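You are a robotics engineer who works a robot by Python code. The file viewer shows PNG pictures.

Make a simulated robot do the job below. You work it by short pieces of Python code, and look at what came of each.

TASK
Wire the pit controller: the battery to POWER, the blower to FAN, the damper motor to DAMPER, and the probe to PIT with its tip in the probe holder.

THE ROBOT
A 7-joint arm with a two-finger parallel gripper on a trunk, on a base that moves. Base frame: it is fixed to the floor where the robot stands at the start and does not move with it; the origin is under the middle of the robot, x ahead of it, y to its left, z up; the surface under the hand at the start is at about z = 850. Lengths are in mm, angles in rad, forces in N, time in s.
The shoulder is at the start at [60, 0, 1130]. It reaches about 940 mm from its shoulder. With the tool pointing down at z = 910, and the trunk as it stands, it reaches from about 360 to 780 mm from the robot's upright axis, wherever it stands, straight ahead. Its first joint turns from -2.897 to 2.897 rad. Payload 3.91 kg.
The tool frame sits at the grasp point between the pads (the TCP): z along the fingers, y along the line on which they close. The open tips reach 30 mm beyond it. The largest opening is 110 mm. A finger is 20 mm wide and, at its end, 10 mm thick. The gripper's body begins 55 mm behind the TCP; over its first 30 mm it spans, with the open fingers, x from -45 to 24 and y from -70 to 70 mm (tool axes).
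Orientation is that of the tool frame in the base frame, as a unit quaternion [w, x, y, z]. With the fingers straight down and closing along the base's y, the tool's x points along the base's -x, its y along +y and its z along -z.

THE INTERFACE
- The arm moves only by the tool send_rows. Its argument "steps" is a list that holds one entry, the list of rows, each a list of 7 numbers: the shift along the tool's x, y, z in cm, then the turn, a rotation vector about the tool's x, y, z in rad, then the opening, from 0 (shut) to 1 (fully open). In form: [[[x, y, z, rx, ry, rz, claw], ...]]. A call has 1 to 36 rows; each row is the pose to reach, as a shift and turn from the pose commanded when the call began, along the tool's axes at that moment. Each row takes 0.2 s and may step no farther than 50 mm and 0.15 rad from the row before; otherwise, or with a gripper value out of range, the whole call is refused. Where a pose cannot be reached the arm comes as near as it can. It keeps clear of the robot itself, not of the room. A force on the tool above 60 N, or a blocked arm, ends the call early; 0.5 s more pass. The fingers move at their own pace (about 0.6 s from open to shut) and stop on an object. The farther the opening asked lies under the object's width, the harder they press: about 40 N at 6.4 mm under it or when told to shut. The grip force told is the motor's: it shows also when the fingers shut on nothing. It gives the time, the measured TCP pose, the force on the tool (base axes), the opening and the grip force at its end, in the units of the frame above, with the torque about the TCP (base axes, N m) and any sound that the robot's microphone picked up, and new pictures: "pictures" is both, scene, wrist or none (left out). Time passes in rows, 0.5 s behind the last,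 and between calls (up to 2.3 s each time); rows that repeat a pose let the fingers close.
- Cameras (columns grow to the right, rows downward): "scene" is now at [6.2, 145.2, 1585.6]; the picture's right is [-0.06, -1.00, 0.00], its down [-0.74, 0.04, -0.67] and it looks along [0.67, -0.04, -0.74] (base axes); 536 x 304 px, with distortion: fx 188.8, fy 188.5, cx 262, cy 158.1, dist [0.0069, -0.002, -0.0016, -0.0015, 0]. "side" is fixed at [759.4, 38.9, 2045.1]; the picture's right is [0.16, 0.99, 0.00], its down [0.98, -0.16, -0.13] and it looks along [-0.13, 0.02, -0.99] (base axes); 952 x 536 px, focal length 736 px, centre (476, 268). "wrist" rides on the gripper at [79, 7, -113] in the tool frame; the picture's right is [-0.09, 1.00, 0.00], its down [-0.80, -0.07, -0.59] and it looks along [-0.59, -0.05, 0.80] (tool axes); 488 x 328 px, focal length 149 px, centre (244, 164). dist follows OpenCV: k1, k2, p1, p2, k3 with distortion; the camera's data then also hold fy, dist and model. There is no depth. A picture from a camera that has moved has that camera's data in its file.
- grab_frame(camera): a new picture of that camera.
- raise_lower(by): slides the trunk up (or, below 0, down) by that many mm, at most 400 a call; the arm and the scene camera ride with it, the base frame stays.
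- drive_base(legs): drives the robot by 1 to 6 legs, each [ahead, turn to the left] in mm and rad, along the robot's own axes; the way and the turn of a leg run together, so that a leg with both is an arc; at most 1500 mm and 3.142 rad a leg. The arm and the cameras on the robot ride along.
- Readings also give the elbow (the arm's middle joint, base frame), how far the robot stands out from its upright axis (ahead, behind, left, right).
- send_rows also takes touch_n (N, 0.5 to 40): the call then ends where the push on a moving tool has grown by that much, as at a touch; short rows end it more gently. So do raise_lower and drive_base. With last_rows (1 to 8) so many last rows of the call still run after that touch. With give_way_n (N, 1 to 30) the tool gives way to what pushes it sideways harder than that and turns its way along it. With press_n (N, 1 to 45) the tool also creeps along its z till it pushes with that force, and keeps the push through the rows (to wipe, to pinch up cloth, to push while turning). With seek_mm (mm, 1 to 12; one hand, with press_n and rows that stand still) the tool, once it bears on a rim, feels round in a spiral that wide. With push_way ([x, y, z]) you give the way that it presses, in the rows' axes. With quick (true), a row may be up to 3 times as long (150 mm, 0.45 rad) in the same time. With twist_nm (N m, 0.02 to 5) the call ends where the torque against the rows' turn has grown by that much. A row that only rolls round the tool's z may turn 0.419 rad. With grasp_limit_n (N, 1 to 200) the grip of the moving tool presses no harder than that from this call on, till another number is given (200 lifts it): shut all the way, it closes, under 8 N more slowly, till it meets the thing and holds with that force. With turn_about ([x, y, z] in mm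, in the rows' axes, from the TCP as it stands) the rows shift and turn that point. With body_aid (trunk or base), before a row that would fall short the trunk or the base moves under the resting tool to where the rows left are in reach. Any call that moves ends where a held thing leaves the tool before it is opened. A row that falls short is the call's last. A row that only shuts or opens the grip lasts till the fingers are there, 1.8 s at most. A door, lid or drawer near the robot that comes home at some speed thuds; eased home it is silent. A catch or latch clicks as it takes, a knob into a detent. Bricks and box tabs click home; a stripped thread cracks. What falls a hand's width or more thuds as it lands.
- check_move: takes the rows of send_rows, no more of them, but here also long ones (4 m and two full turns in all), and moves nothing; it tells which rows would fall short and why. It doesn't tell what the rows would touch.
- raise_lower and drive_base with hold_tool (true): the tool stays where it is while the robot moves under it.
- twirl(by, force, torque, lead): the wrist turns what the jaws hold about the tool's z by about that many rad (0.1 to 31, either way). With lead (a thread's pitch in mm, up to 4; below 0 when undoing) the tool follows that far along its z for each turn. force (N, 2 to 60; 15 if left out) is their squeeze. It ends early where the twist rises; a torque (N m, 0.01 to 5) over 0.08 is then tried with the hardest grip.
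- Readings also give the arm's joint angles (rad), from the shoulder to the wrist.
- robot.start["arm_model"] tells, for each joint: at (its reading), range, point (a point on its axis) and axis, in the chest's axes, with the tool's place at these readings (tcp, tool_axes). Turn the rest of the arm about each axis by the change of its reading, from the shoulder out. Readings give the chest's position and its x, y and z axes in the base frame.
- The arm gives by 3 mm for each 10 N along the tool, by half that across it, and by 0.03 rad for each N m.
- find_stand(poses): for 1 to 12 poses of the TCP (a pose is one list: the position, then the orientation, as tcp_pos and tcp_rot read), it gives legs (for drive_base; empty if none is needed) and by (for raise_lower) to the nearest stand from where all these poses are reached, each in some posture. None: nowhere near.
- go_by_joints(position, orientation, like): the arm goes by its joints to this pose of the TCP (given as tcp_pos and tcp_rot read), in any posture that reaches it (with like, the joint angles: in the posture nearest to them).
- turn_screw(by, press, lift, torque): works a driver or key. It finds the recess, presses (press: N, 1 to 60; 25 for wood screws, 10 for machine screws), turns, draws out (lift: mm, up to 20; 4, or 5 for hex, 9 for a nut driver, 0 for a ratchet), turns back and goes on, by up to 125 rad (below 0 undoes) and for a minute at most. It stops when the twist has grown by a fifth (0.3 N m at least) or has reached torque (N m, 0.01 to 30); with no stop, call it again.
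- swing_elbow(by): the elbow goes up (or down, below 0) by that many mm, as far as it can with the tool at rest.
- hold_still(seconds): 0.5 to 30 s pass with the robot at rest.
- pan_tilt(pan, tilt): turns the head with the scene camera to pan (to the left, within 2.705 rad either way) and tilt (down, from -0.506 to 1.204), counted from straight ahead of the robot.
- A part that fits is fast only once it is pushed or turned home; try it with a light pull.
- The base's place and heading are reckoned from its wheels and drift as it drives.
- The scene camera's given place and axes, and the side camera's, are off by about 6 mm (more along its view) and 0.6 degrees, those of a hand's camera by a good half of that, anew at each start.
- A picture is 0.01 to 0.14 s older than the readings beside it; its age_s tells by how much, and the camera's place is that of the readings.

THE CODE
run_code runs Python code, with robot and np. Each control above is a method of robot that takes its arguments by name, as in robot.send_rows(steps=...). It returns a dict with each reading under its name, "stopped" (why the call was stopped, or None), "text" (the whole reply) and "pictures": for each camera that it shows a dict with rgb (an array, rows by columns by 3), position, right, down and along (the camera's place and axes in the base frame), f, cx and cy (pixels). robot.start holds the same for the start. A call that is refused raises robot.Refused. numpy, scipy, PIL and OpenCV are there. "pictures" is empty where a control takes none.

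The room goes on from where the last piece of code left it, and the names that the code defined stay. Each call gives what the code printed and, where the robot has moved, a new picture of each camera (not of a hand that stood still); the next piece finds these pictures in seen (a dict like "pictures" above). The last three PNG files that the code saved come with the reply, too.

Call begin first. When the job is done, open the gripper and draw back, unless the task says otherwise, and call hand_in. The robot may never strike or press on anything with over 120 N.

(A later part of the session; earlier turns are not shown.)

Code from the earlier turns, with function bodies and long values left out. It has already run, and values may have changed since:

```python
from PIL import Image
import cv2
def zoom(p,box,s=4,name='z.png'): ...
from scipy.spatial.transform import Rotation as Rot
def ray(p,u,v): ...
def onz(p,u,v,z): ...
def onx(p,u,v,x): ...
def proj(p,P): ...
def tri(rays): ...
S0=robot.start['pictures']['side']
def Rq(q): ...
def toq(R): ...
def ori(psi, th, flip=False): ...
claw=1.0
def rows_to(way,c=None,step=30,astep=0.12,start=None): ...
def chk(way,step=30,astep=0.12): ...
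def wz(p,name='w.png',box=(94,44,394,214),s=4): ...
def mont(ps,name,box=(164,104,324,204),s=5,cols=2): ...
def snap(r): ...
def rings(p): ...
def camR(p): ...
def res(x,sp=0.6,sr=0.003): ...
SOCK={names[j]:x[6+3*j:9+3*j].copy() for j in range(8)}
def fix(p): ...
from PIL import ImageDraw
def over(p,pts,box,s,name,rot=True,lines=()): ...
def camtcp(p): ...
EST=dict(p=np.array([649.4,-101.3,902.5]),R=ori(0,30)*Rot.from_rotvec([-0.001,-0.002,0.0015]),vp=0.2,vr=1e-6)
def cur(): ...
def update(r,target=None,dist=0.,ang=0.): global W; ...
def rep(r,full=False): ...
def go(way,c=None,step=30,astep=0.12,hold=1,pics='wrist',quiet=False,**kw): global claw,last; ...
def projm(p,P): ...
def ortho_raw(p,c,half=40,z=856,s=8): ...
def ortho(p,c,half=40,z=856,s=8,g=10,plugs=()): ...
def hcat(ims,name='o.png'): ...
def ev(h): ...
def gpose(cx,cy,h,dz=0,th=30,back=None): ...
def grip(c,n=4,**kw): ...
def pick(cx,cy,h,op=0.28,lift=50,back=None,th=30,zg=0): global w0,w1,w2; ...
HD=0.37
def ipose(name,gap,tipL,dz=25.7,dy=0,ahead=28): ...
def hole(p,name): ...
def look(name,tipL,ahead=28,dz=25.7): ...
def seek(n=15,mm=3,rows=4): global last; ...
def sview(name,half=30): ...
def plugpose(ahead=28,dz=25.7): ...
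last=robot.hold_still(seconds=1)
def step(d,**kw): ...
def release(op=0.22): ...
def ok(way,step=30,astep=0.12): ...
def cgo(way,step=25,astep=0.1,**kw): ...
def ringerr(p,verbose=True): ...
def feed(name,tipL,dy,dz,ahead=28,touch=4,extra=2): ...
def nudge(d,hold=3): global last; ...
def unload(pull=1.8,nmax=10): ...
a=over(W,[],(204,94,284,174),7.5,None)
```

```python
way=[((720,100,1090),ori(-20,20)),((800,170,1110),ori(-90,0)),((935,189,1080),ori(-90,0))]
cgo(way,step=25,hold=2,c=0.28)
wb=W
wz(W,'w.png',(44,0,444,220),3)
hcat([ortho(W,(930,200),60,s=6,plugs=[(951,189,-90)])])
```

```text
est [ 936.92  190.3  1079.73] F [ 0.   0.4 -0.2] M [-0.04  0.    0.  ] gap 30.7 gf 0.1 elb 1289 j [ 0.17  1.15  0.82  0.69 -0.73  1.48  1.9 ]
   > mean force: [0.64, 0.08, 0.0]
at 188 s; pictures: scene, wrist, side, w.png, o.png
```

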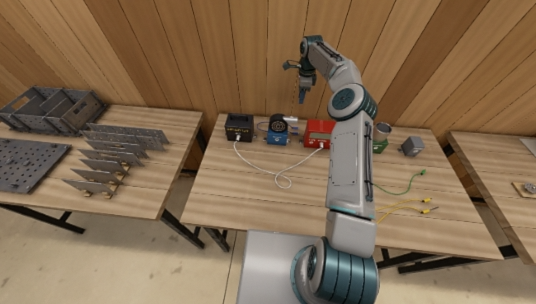

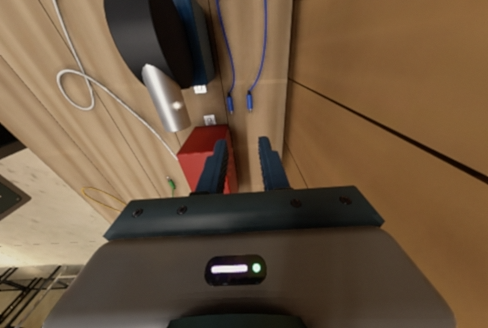

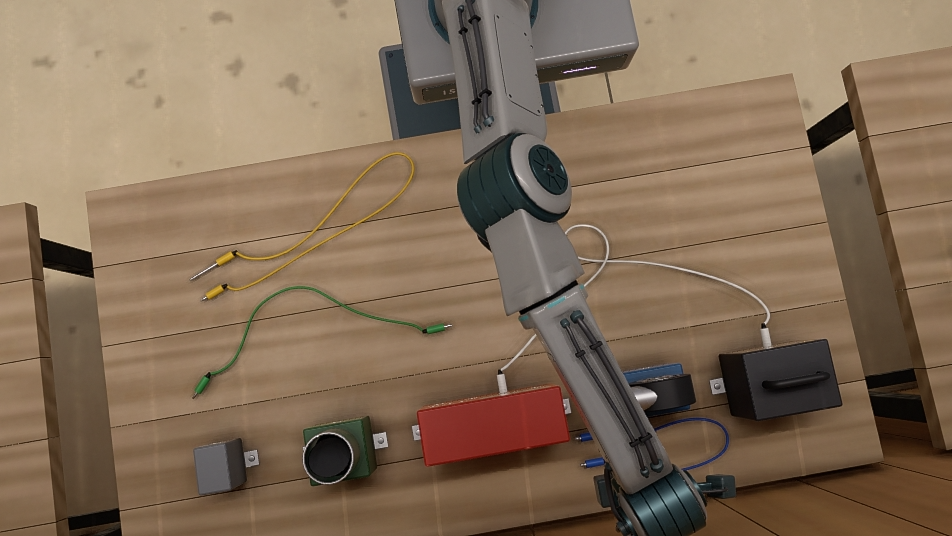

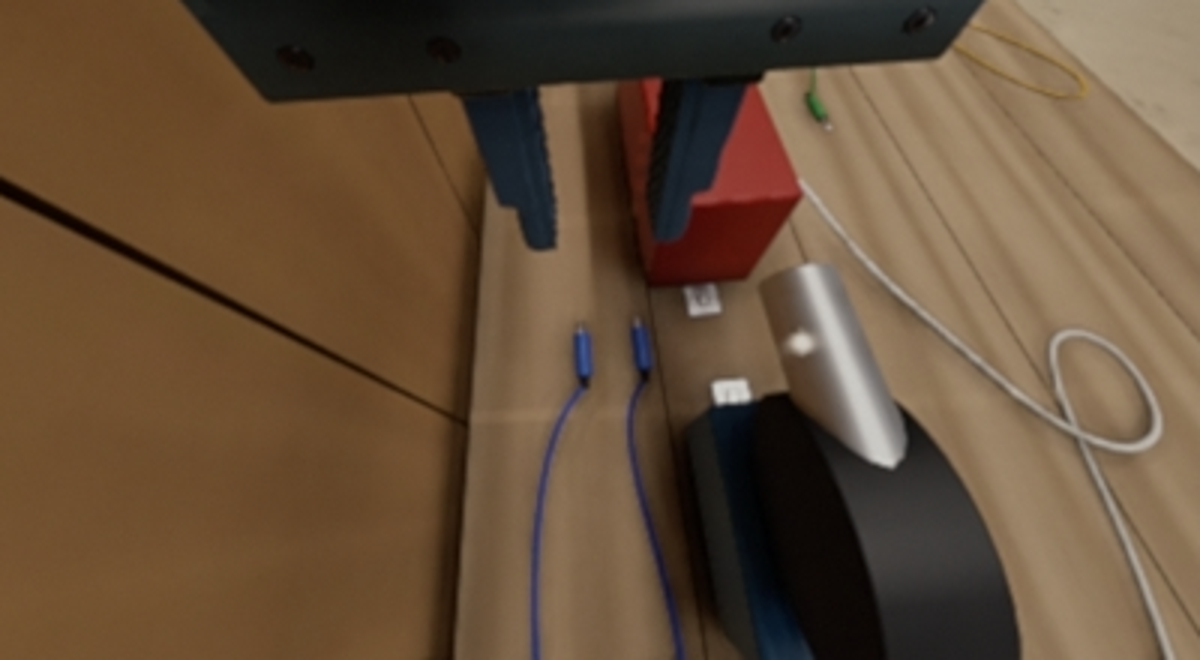

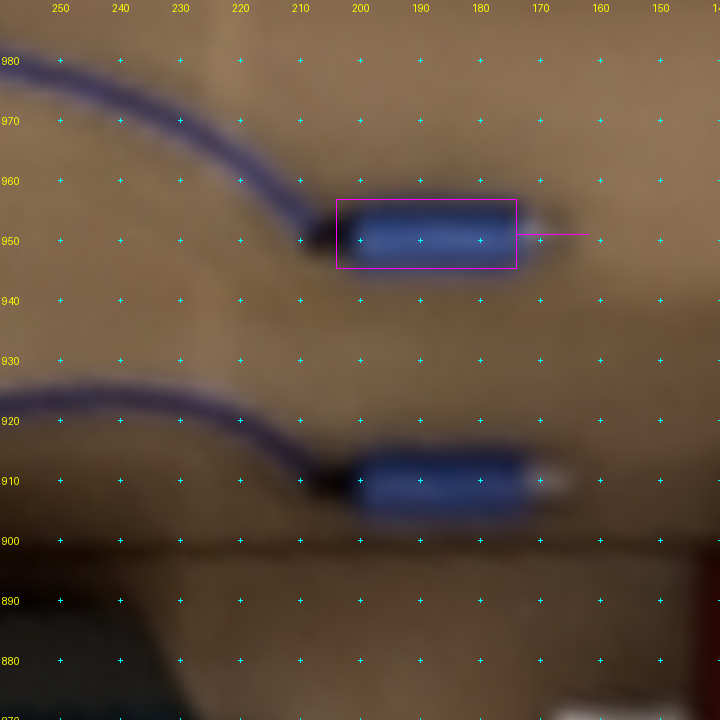

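```python
print('table back edge',onz(W,288,80,850),onz(W,284,140,850))
way=[((951,188,1040),ori(-90,0)),((951,188,930),None)]
print(ok([((951,188,1040),ori(-90,0)),((951,188,880),None)]))
cgo(way,step=6,hold=2,touch_n=5)
wz(W,'w.png',(44,0,444,220),3)
hcat([ortho(W,(945,195),40,s=8,plugs=[(951,187.5,-90)])])
```

```text
table back edge [1028.47  220.15  850.  ] [1030.19   88.62  850.  ]
True
est [950.64 186.67 930.96] F [-0.7 -0.7 -0.3] M [0. 0. 0.] gap 30.7 gf 0.1 elb 1208 j [ 0.15  1.37  0.77  0.67 -0.79  1.29  1.9 ]
   > mean force: [0.08, 0.52, -0.24]
at 194 s; pictures: scene, wrist, side, w.png, o.png
```

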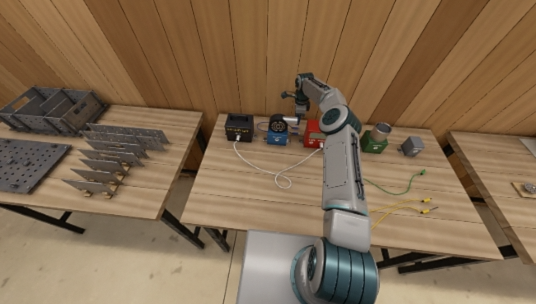

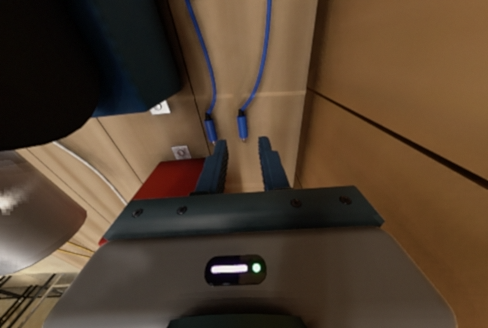

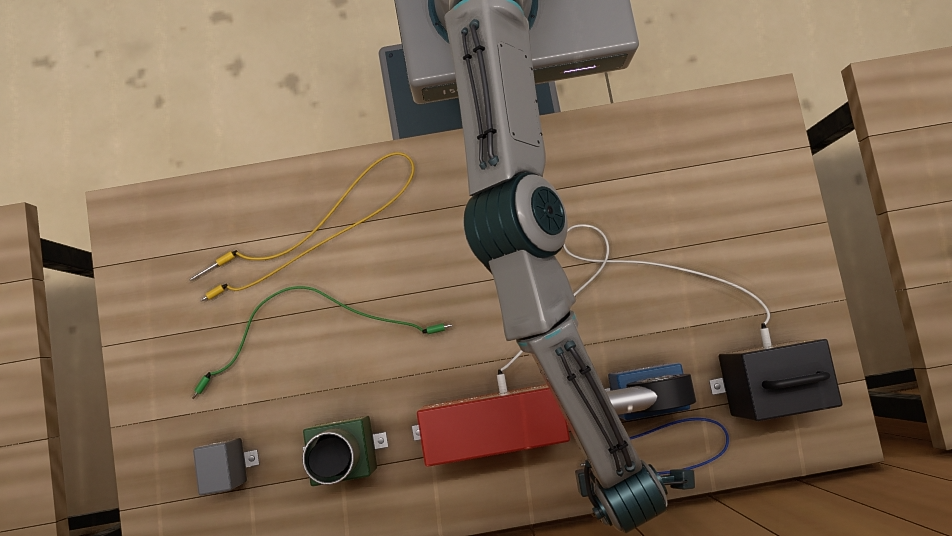

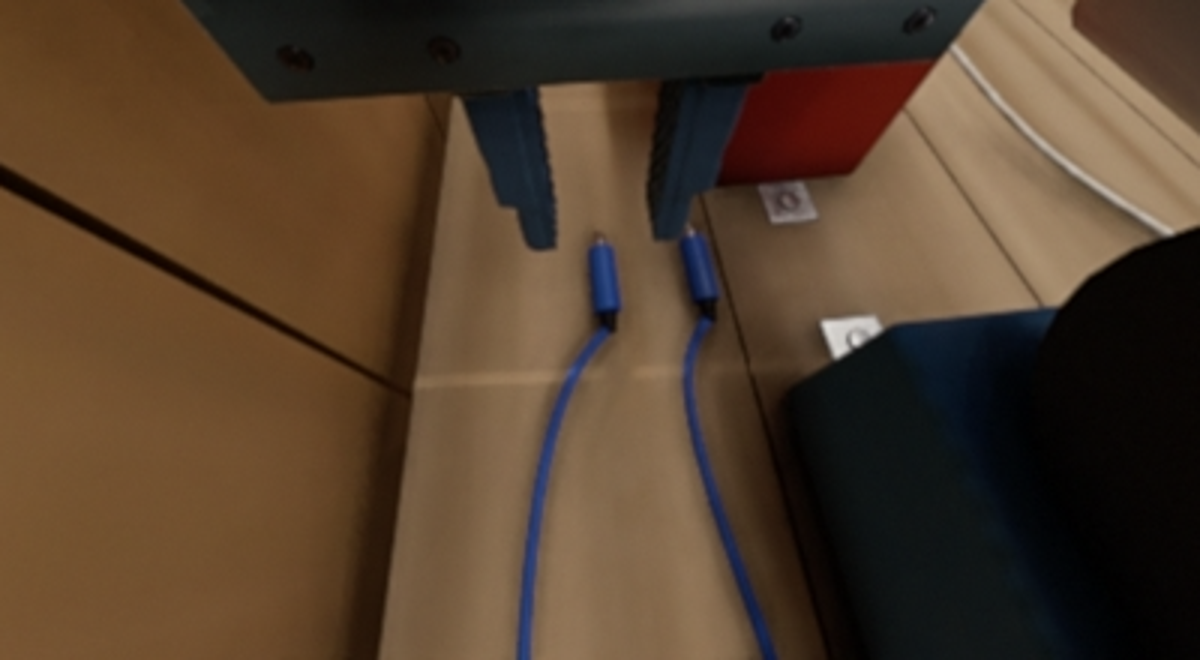

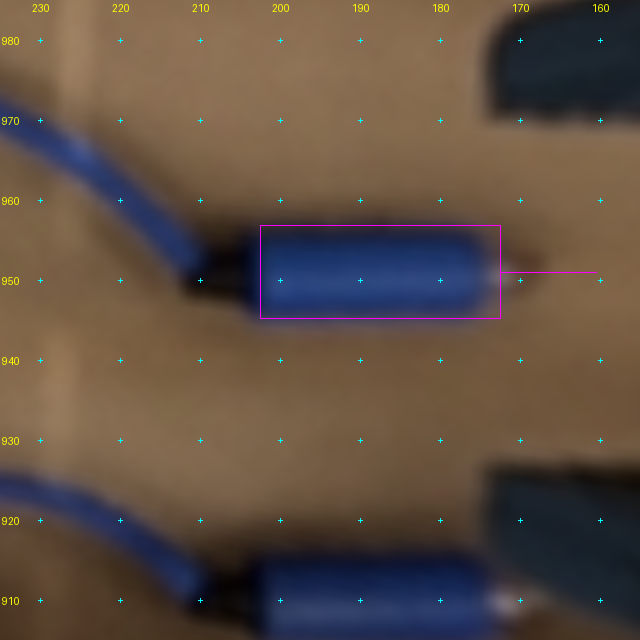

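```python
go(((950.8,190,900),ori(-90,0)),step=4,hold=2,touch_n=4)
r=go(((950.8,190,881.8),ori(-90,0)),step=2.5,hold=2,touch_n=4); w0=W
if not r['stopped']:
    grip(0.0,5); w1=W
    go((cur()[0]+[0,0,60],None),step=8,hold=2,touch_n=5); w2=W
    mont([w0,w1,w2],'m.png',box=(214,114,274,174),s=9,cols=3)
```

```text
est [950.18 190.1  900.03] F [0.1 0.2 0.4] M [ 0.03 -0.01  0.  ] gap 30.7 gf 0.0 elb 1192 j [ 0.14  1.41  0.75  0.66 -0.79  1.25  1.91]
   > mean force: [0.42, 0.22, -0.28]
est [950.85 189.81 882.2 ] F [-0.1 -0.2 -0.5] M [-0.04 -0.02 -0.01] gap 30.7 gf 0.1 elb 1178 j [ 0.13  1.45  0.74  0.62 -0.78  1.24  1.89]
   > mean force: [0.11, -0.02, -0.01]
est [950.91 189.7  882.41] F [-1.1  0.8  0.1] M [ 0.   -0.04 -0.01] gap 10.6 gf 39.8 elb 1177 j [ 0.13  1.45  0.74  0.62 -0.78  1.24  1.89]
   > mean force: [-0.05, 0.08, 0.12]
est [951.01 189.41 941.78] F [-1.   0.1 -0.5] M [-0.02 -0.03  0.01] gap 10.5 gf 40.5 elb 1212 j [ 0.16  1.38  0.81  0.66 -0.83  1.31  1.91]
   > mean force: [-0.1, 0.02, 0.09]
at 204 s; pictures: scene, wrist, side, m.png
```

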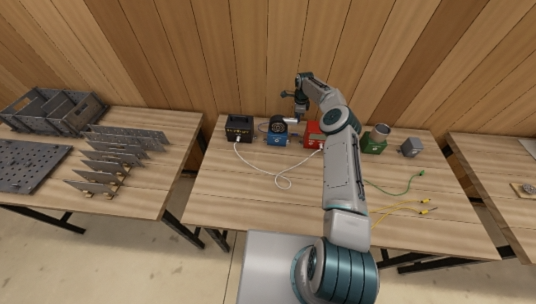

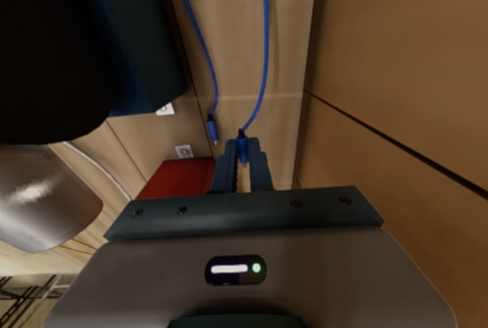

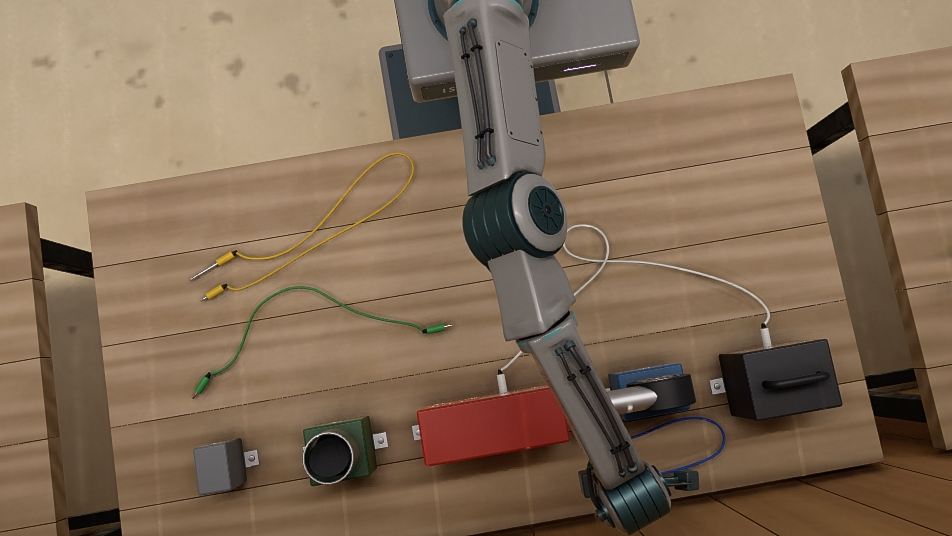

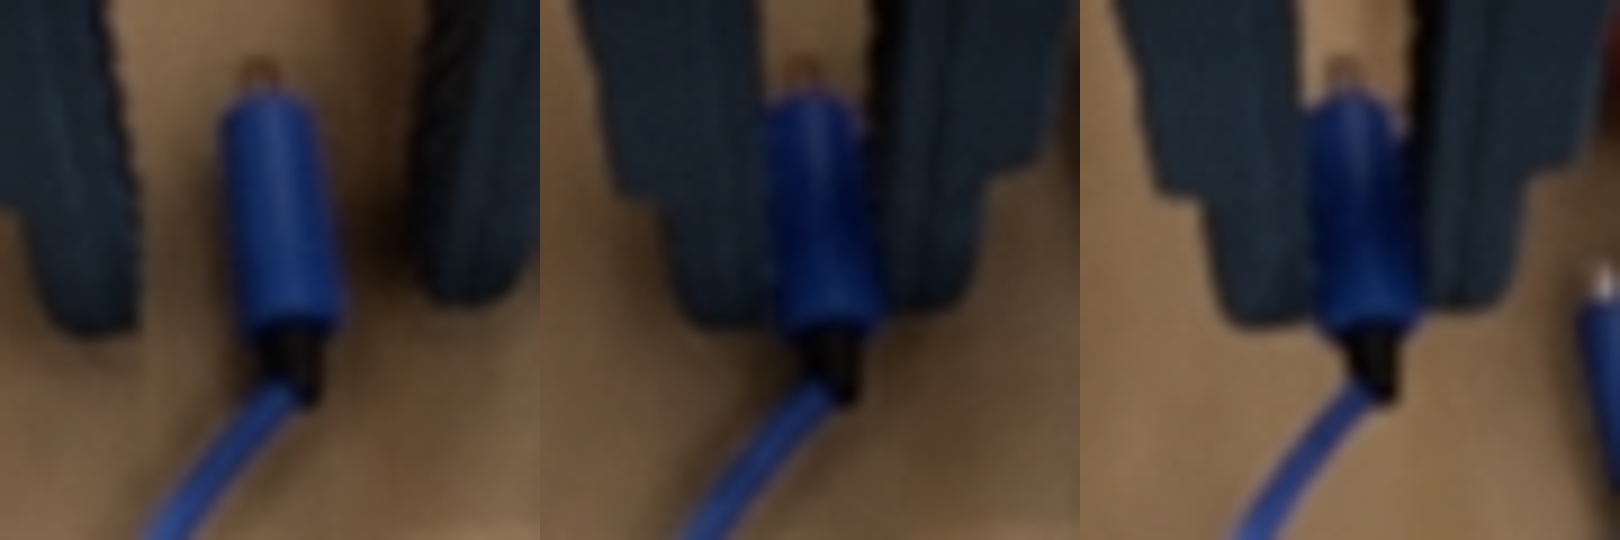

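```python
def lean(R,a): return Rot.from_euler('y',-a,degrees=True)*R
B=ori(-90,0)
way=[((945,185,1100),B),((935,170,1250),lean(B,25))]
cgo(way,step=12,astep=0.06,hold=2,touch_n=6)
print(ok([((925,160,1400),lean(B,50)),((900,160,1540),lean(B,70)),((750,200,1540),lean(B,60))]))
```

```text
est [ 932.82  169.26 1248.77] F [ 0.1  0.  -0.4] M [ 0.03 -0.01  0.05] gap 10.5 gf 39.7 elb 1416 j [ 0.39  0.79  0.94  1.08 -0.8   1.14  2.02]
   > mean force: [0.32, 0.06, -0.01]
True
at 217 s; pictures: scene, wrist, side
```

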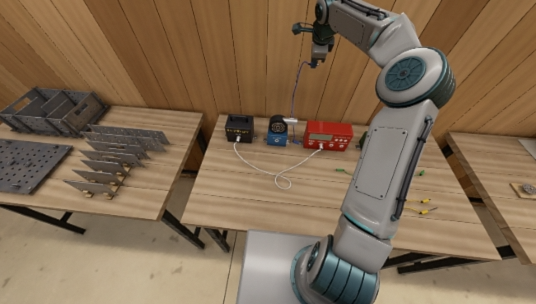

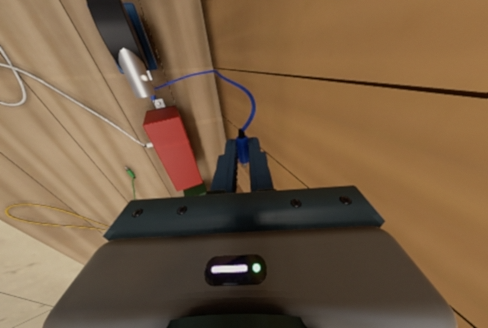

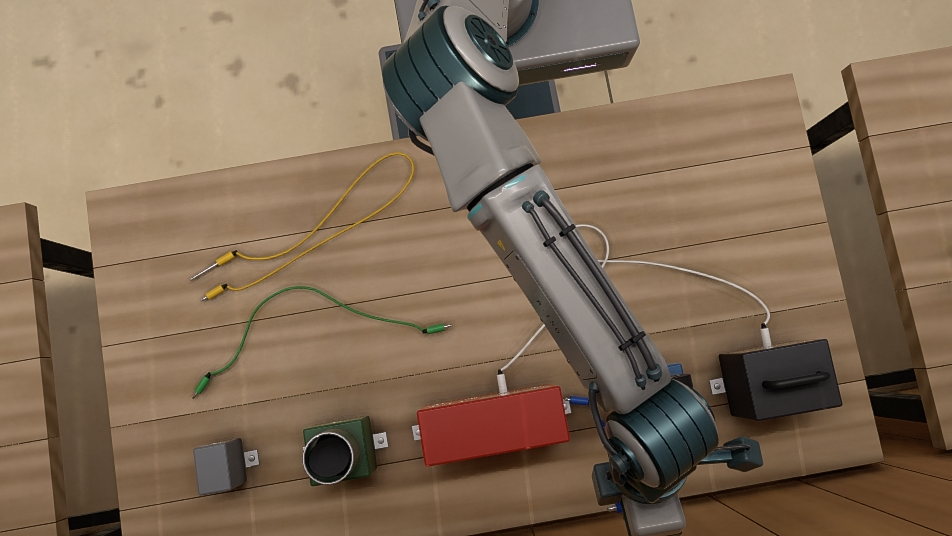

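```python
cgo([((895,130,1400),lean(B,50)),((875,130,1500),lean(B,65))],step=10,astep=0.05,hold=3,touch_n=6)
sc=robot.grab_frame(camera='scene')['pictures']['scene']; zoom(sc,(220,0,400,180),5,'a.png')
```

```text
est [ 875.51  129.84 1499.36] F [-0.9  0.1 -0.3] M [0.03 0.01 0.01] gap 10.5 gf 39.9 elb 1522 j [ 0.85  0.32  1.15  1.35 -0.72  0.57  2.05]
   > mean force: [0.11, -0.08, -0.5]
at 228 s; pictures: scene, wrist, side, a.png
```

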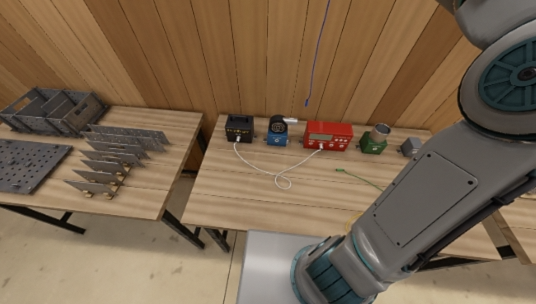

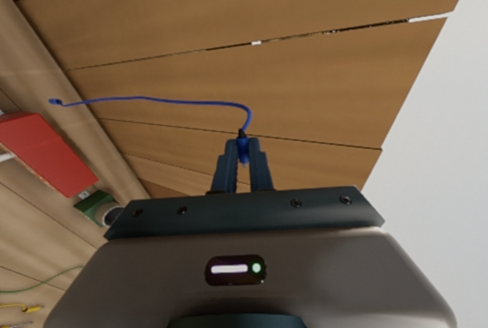

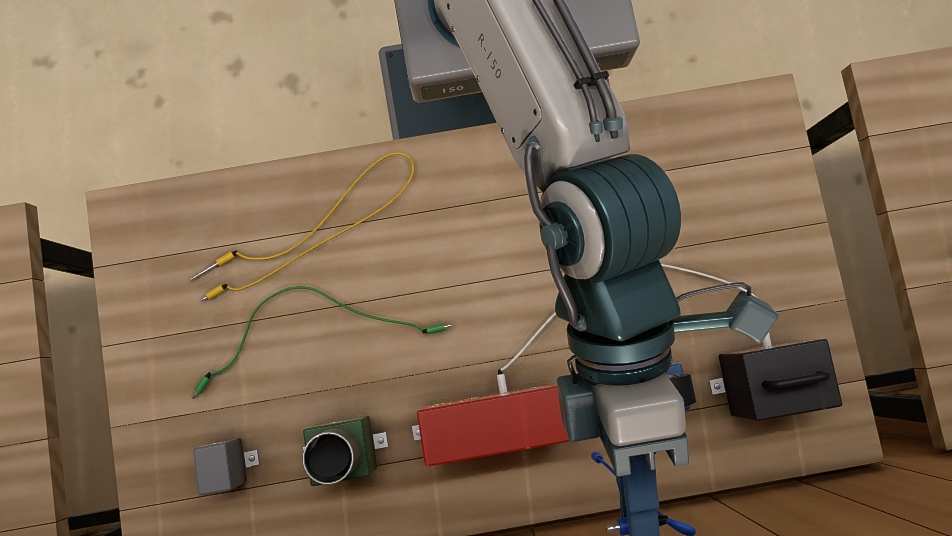

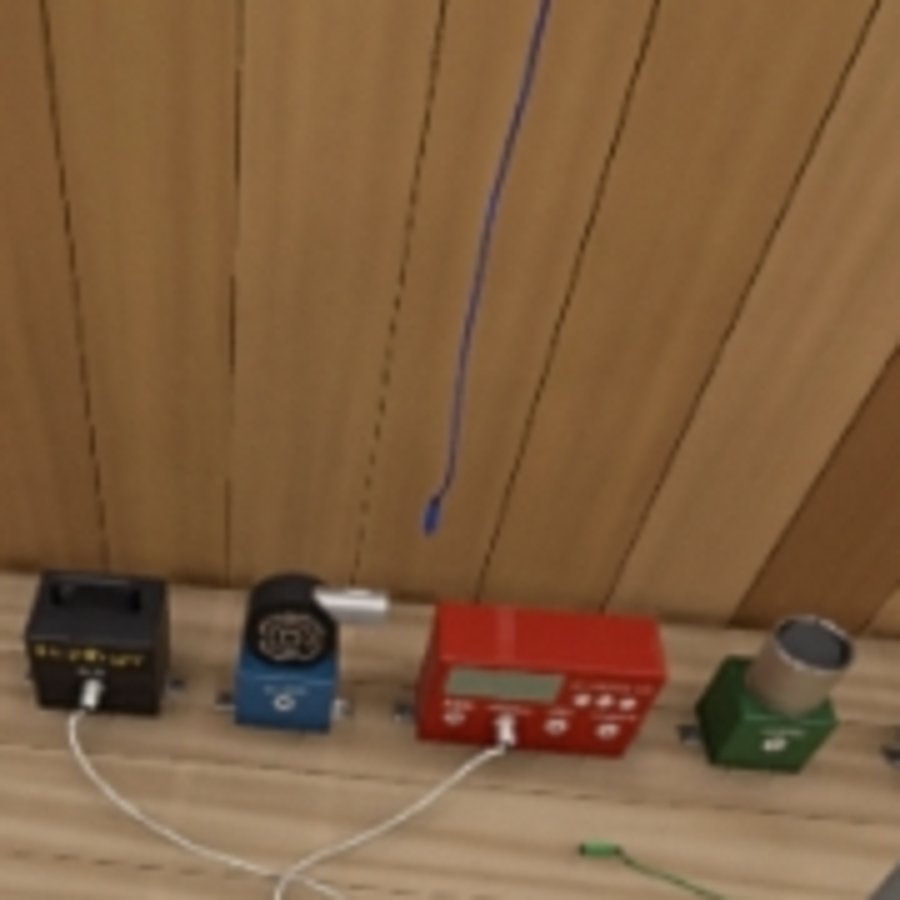

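```python
T,e=tri([ray(sc,306,106.5),ray(seen['side'],593,454)]); print(T,e,'drop',cur()[0]-T)
way=[((760,170,1490),lean(B,55)),((640,330,1430),lean(B,25)),((560,460,1370),B)]
cgo(way,step=16,astep=0.06,hold=2)
last=robot.hold_still(seconds=2)
```

```text
[ 902.67  166.85 1037.17] [7.004218426322759, 7.00421842632283] drop [-27.16 -37.01 462.19]
est [ 562.33  461.5  1372.2 ] F [ 0.   0.4 -1. ] M [ 0.   -0.01  0.01] gap 10.5 gf 39.8 elb 1519 j [ 1.64 -0.31  2.17  1.33  0.25  1.63  2.15]
   > mean force: [0.0, 0.25, -0.14]
at 238 s; pictures: scene, wrist, side
```

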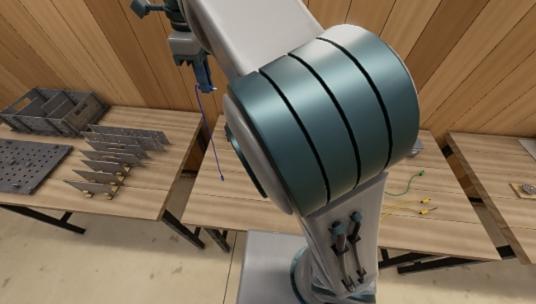

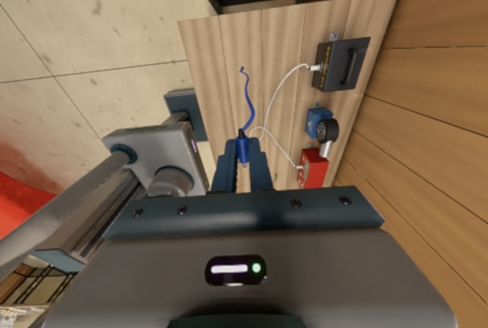

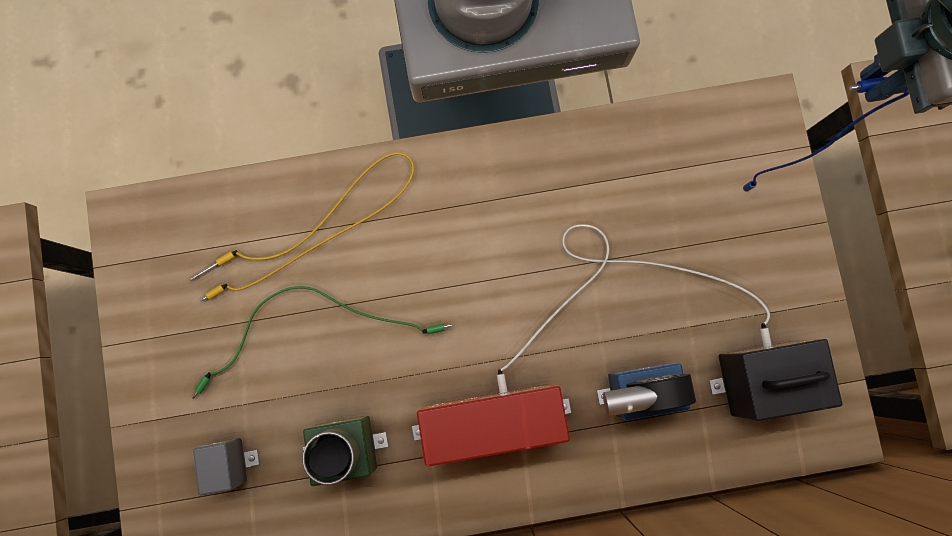

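```python
way=[((560,450,1335),B),((545,320,1220),B),((590,255,1120),ori(-60,0)),((735,195,940),ori(-25,0))]
cgo(way,step=20,astep=0.08,hold=2)
```

```text
est [732.86 195.83 938.73] F [-0.6  0.5  0.5] M [0.   0.02 0.02] gap 10.6 gf 40.2 elb 1348 j [ 2.34 -1.01  2.19  1.86  1.08  0.9  -0.25]
   > mean force: [0.75, 0.2, -0.35]
at 245 s; pictures: scene, wrist, side
```

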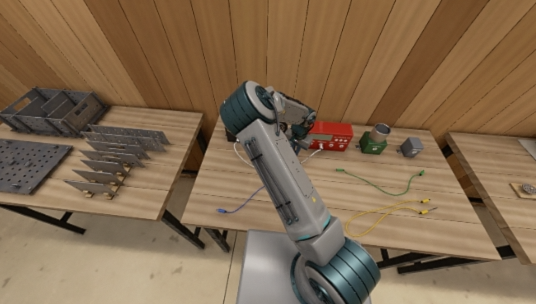

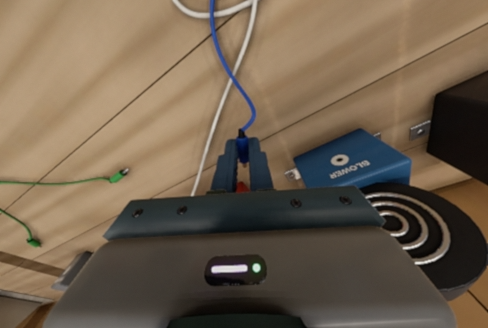

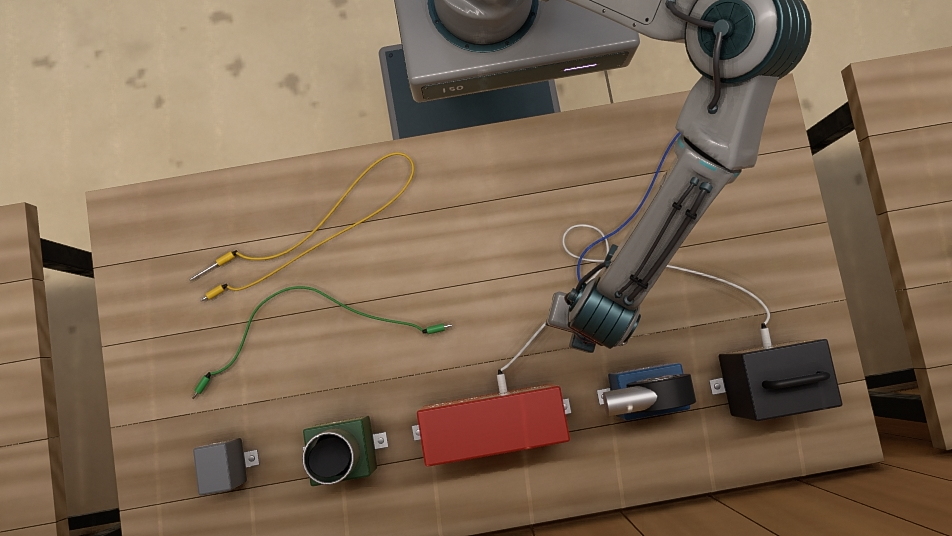

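```python
print('far plug',onz(seen['scene'],222,211,856))
cgo(((742,192,892),ori(-22,0)),step=10,hold=1)
go(((742,192,882.3),None),step=2,touch_n=3)
grip(0.25,4)
go((cur()[0]+[0,0,60],None),step=12)
go((cur()[0]+[-30,0,100],None),step=25,hold=2)
```

```text
far plug [429.4  478.33 856.  ]
est [742.84 191.48 891.42] F [-0.1  0.1 -0.7] M [ 0.02  0.01 -0.01] gap 10.6 gf 40.5 elb 1305 j [ 2.38 -1.13  2.23  1.8   1.18  0.89 -0.35]
est [741.86 192.25 882.21] F [-0.5 -0.2  0.6] M [ 0.02  0.02 -0.04] gap 10.5 gf 39.6 elb 1304 j [ 2.39 -1.14  2.24  1.8   1.2   0.88 -0.36]
est [741.58 192.51 882.17] F [ 0.3 -0.3  0.7] M [-0.04 -0.02  0.  ] gap 27.7 gf 0.1 elb 1304 j [ 2.39 -1.14  2.24  1.8   1.2   0.88 -0.36]
   > mean force: [0.04, 0.09, -0.12]
est [741.84 192.17 942.46] F [0.5 0.2 0.2] M [ 0.01  0.01 -0.03] gap 27.7 gf 0.1 elb 1335 j [ 2.33 -1.05  2.14  1.82  1.1   0.96 -0.32]
est [ 711.15  191.85 1041.65] F [ 0.9  0.5 -0.1] M [-0.01  0.03 -0.01] gap 27.7 gf 0.0 elb 1397 j [ 2.19 -0.87  1.96  1.91  0.95  1.06 -0.26]
   > mean force: [-0.68, -0.02, 0.65]
at 252 s; pictures: scene, wrist, side
```

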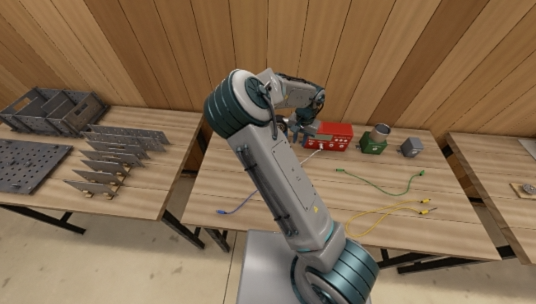

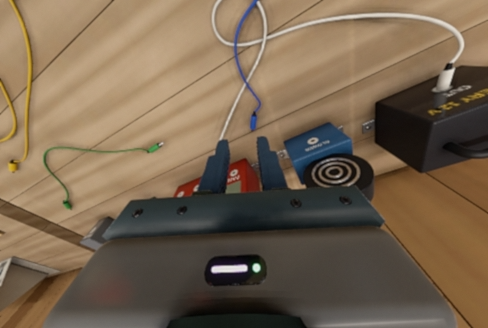

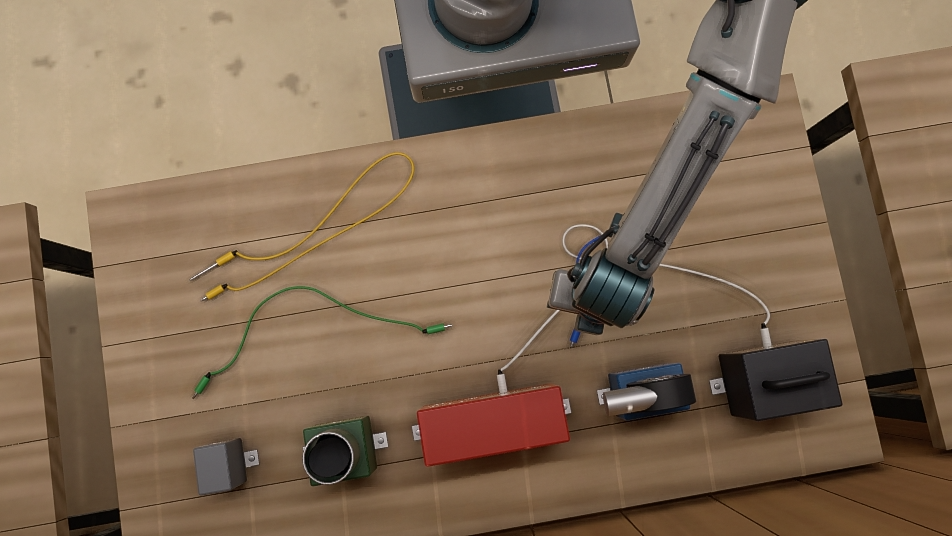

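```python
cgo(((620,160,1230),ori(0,0)),hold=1)
def joints(P,R,like):
    global last
    last=robot.go_by_joints(position=[float(v) for v in P],orientation=toq(R),like=like); update(last); rep(last)
joints((630,150,1230),ori(0,0),[0,0,0,2.0,0,1.2,0])
```

```text
est [ 621.47  160.71 1230.3 ] F [ 0.4 -0.1  0.1] M [-0.03  0.01  0.02] gap 27.7 gf 0.0 elb 1507 j [ 1.74 -0.46  1.47  1.96  0.48  1.27 -0.42]
est [ 631.2  150.5 1229.9] F [0.3 0.7 0.2] M [ 0.02 -0.07  0.  ] gap 27.7 gf 0.0 elb 1542 j [-0.    0.05  0.04  1.93 -0.    1.16  0.05]
at 259 s; pictures: scene, wrist, side
```

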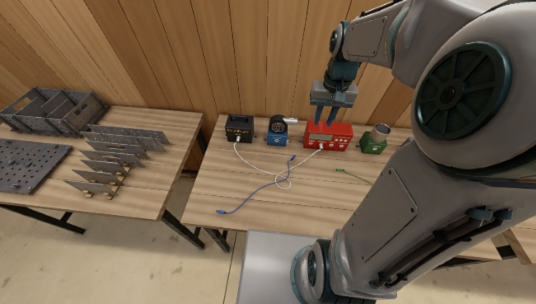

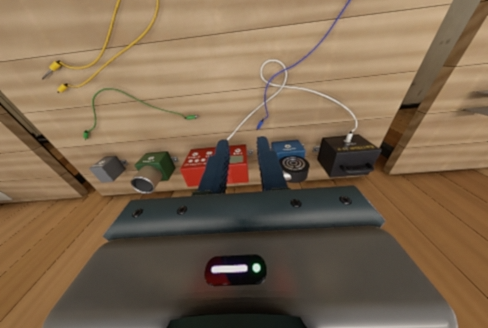

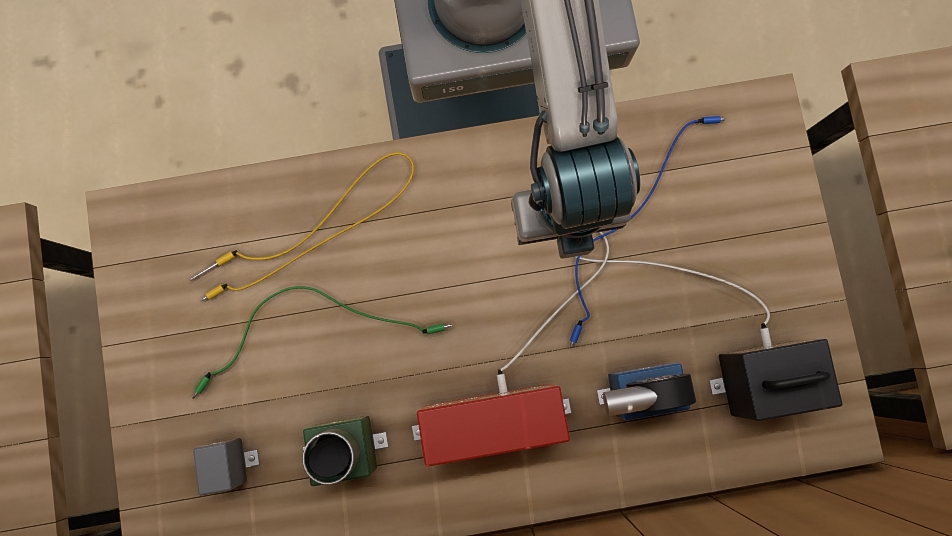

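```python
SB=seen['side']
def side2rob(P):
    P=np.array(P,float); return P+np.array([6.0,-8.0-0.008*(P[1]-60),0])[:len(P)]
a=side2rob(onz(SB,572.5,346,856)); b=side2rob(onz(SB,579.5,322,856)); print(a,b,np.degrees(np.arctan2(*(a-b)[1::-1])))
cgo([((715,205,1000),ori(-26,30)),((724,201,912),None)],c=0.33,hold=2)
hcat([ortho(W,(742,192),35,s=9,plugs=[(742,192,-26)]),ortho(SB,(736,201),35,s=9)])
```

```text
[765.09 186.89 856.  ] [729.01 204.73 856.  ] -26.30735961954804
est [724.44 200.27 914.32] F [ 0.2 -0.1  0.2] M [0.01 0.02 0.03] gap 36.2 gf 0.0 elb 1384 j [-0.83  0.88 -0.66  2.14 -0.64 -0.12  1.57]
   > mean force: [0.6, -0.41, -0.71]
at 263 s; pictures: scene, wrist, side, o.png
```

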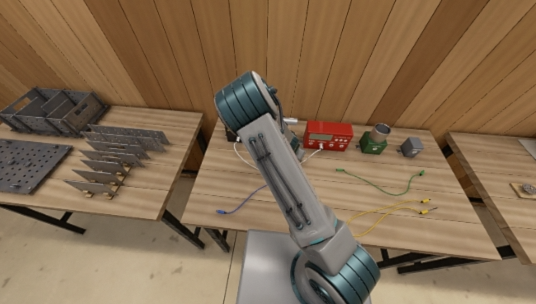

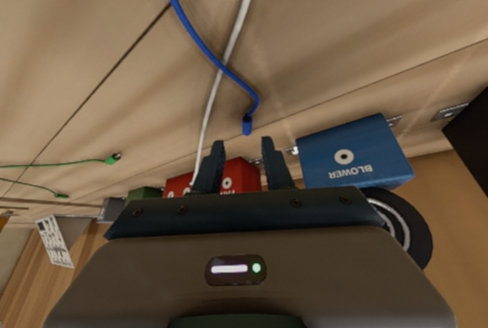

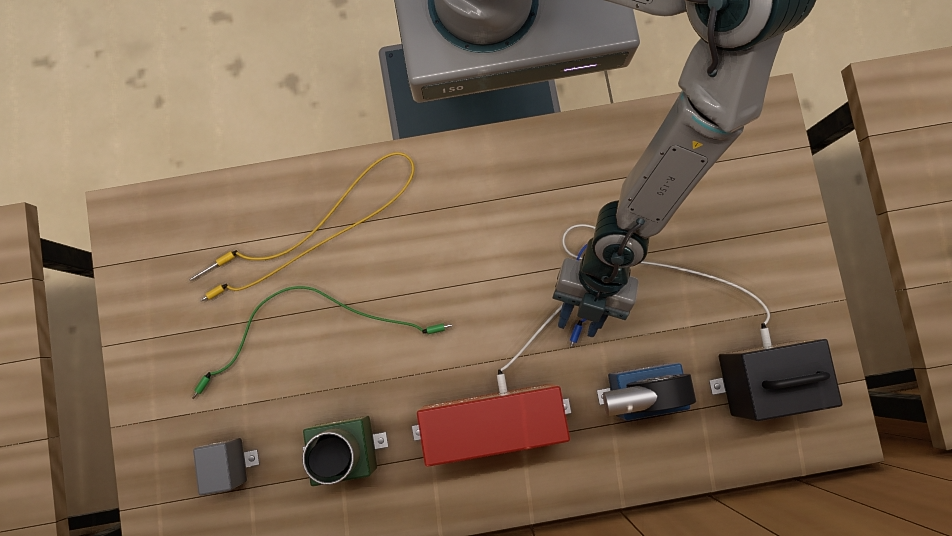

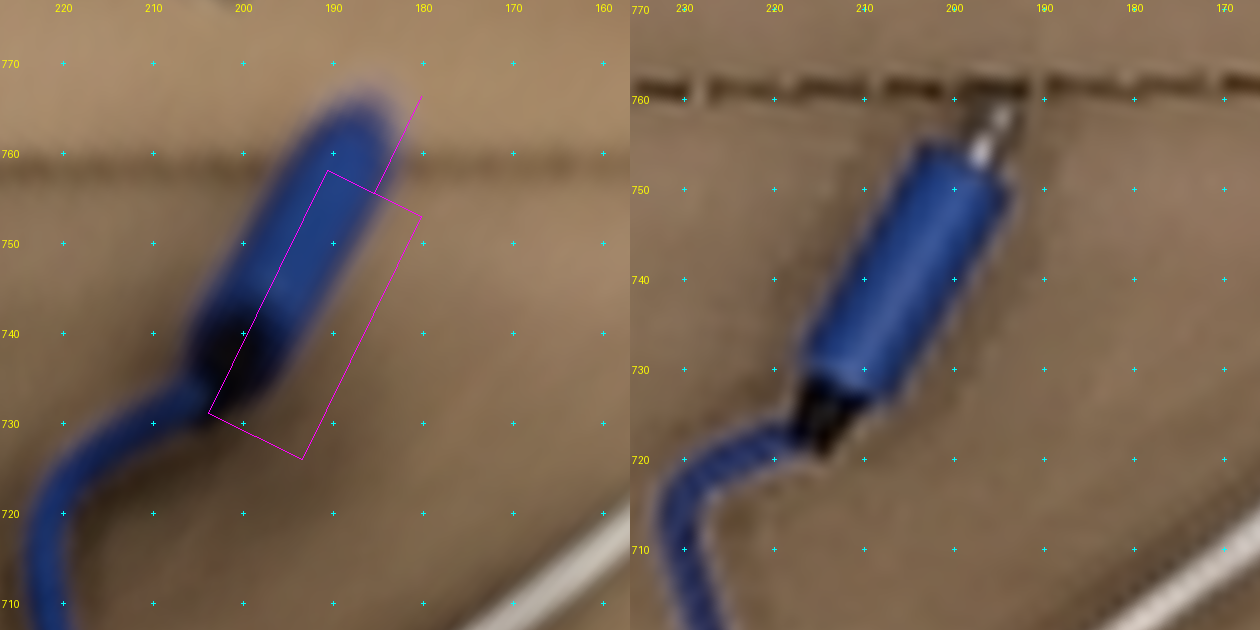

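```python
wA=W
cgo([((724,201,950),None),((700,150,940),ori(45,35)),((728,150,915),ori(60,35))],c=0.8,hold=2)
wB=W
def vplane(p,C,h,half=35,s=9):
    n=int(2*half*s); a=(np.arange(n)+.5)/s-half; zz=880-(np.arange(int(35*s))+.5)/s
    Z,A=np.meshgrid(zz,a,indexing='ij'); e=ev(h)
    u,v=projm(p,np.stack([C[0]+A*e[0],C[1]+A*e[1],Z],-1))
    im=Image.fromarray(cv2.remap(p['rgb'],u.astype('f4'),v.astype('f4'),cv2.INTER_CUBIC)); d=ImageDraw.Draw(im)
    for z in (850,856,862):
        d.line((0,(880-z)*s,n,(880-z)*s),fill=(0,255,255) if z!=856 else (255,0,255))
    for t in (-15,0,15): d.line(((t+half)*s,0,(t+half)*s,20*s),fill=(255,255,0))
    return im
hcat([vplane(W,(746.5,196),-26),over(W,[],(164,74,324,194),4,None)])
```

```text
est [728.59 150.87 914.24] F [ 0.3  0.1 -0.1] M [0.04 0.   0.02] gap 88.2 gf 0.0 elb 1337 j [-0.47  1.03 -0.83  2.04 -1.37 -1.19  0.58]
   > mean force: [0.13, 0.09, 0.03]
at 267 s; pictures: scene, wrist, side, o.png
```

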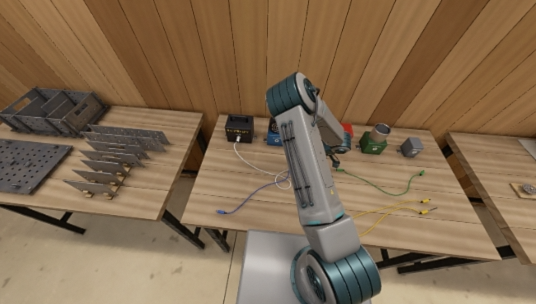

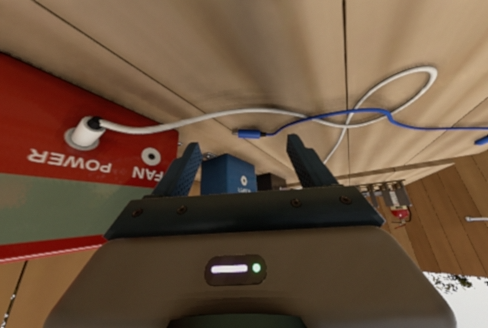

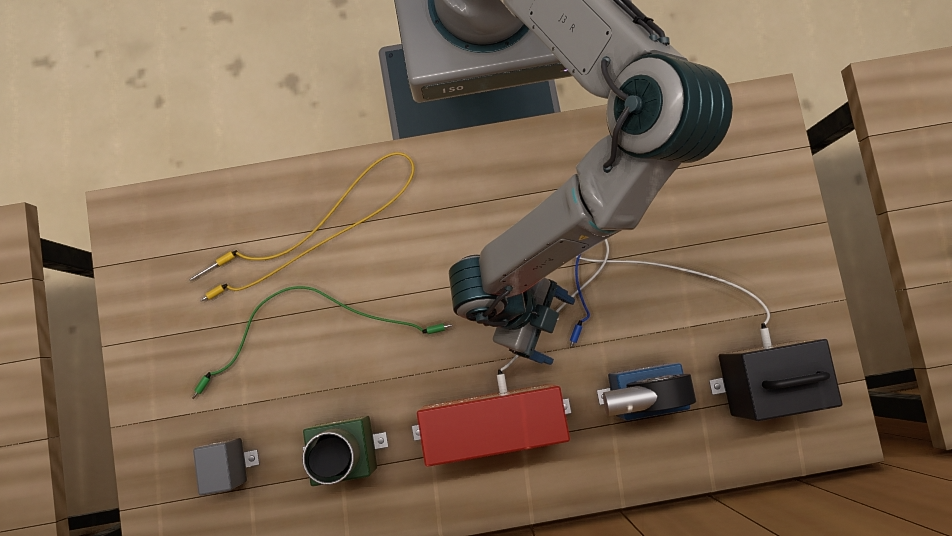

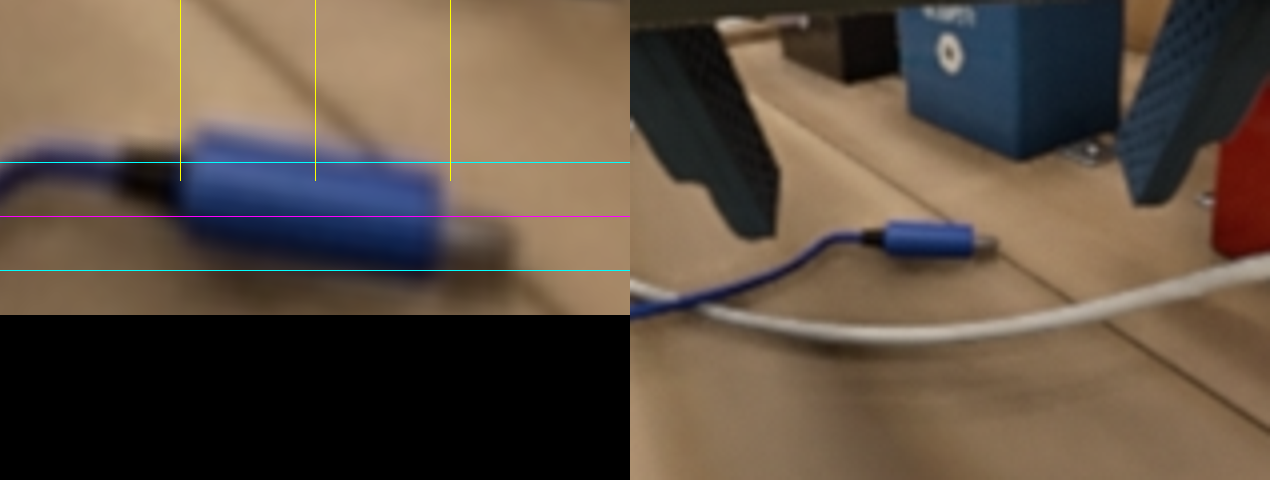

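```python
cgo([((715,160,950),ori(40,30)),((735,200,925),ori(-26.5,20))],c=0.28,hold=2)
pick(746.3,196.2,-26.5,back=7.8,th=20,zg=2.8,lift=50)
```

```text
est [735.49 198.69 924.18] F [0.1 0.  0.1] M [ 0.04 -0.02 -0.04] gap 31.1 gf 0.1 elb 1369 j [-0.87  0.93 -0.83  2.04 -1.81 -0.38  2.72]
   > mean force: [-0.38, -0.19, 0.35]
est [738.77 199.77 884.18] F [-0.6  0.  -0.1] M [-0.02 -0.02  0.01] gap 31.1 gf 0.0 elb 1346 j [-0.8   1.   -0.73  2.   -1.67 -0.32  2.62]
   > mean force: [-0.08, 0.17, -0.42]
est [738.5  199.84 883.92] F [ 0.4 -0.5  0.1] M [-0.03  0.01 -0.02] gap 10.4 gf 40.2 elb 1346 j [-0.8   1.   -0.73  2.   -1.67 -0.32  2.62]
   > mean force: [0.0, -0.11, 0.46]
est [738.81 199.78 933.97] F [-0.6 -0.3 -0.6] M [0.05 0.01 0.04] gap 10.4 gf 39.4 elb 1369 j [-0.89  0.93 -0.87  2.02 -1.86 -0.42  2.78]
   > mean force: [0.02, -0.5, 0.23]
at 276 s; pictures: scene, wrist, side, m.png
```

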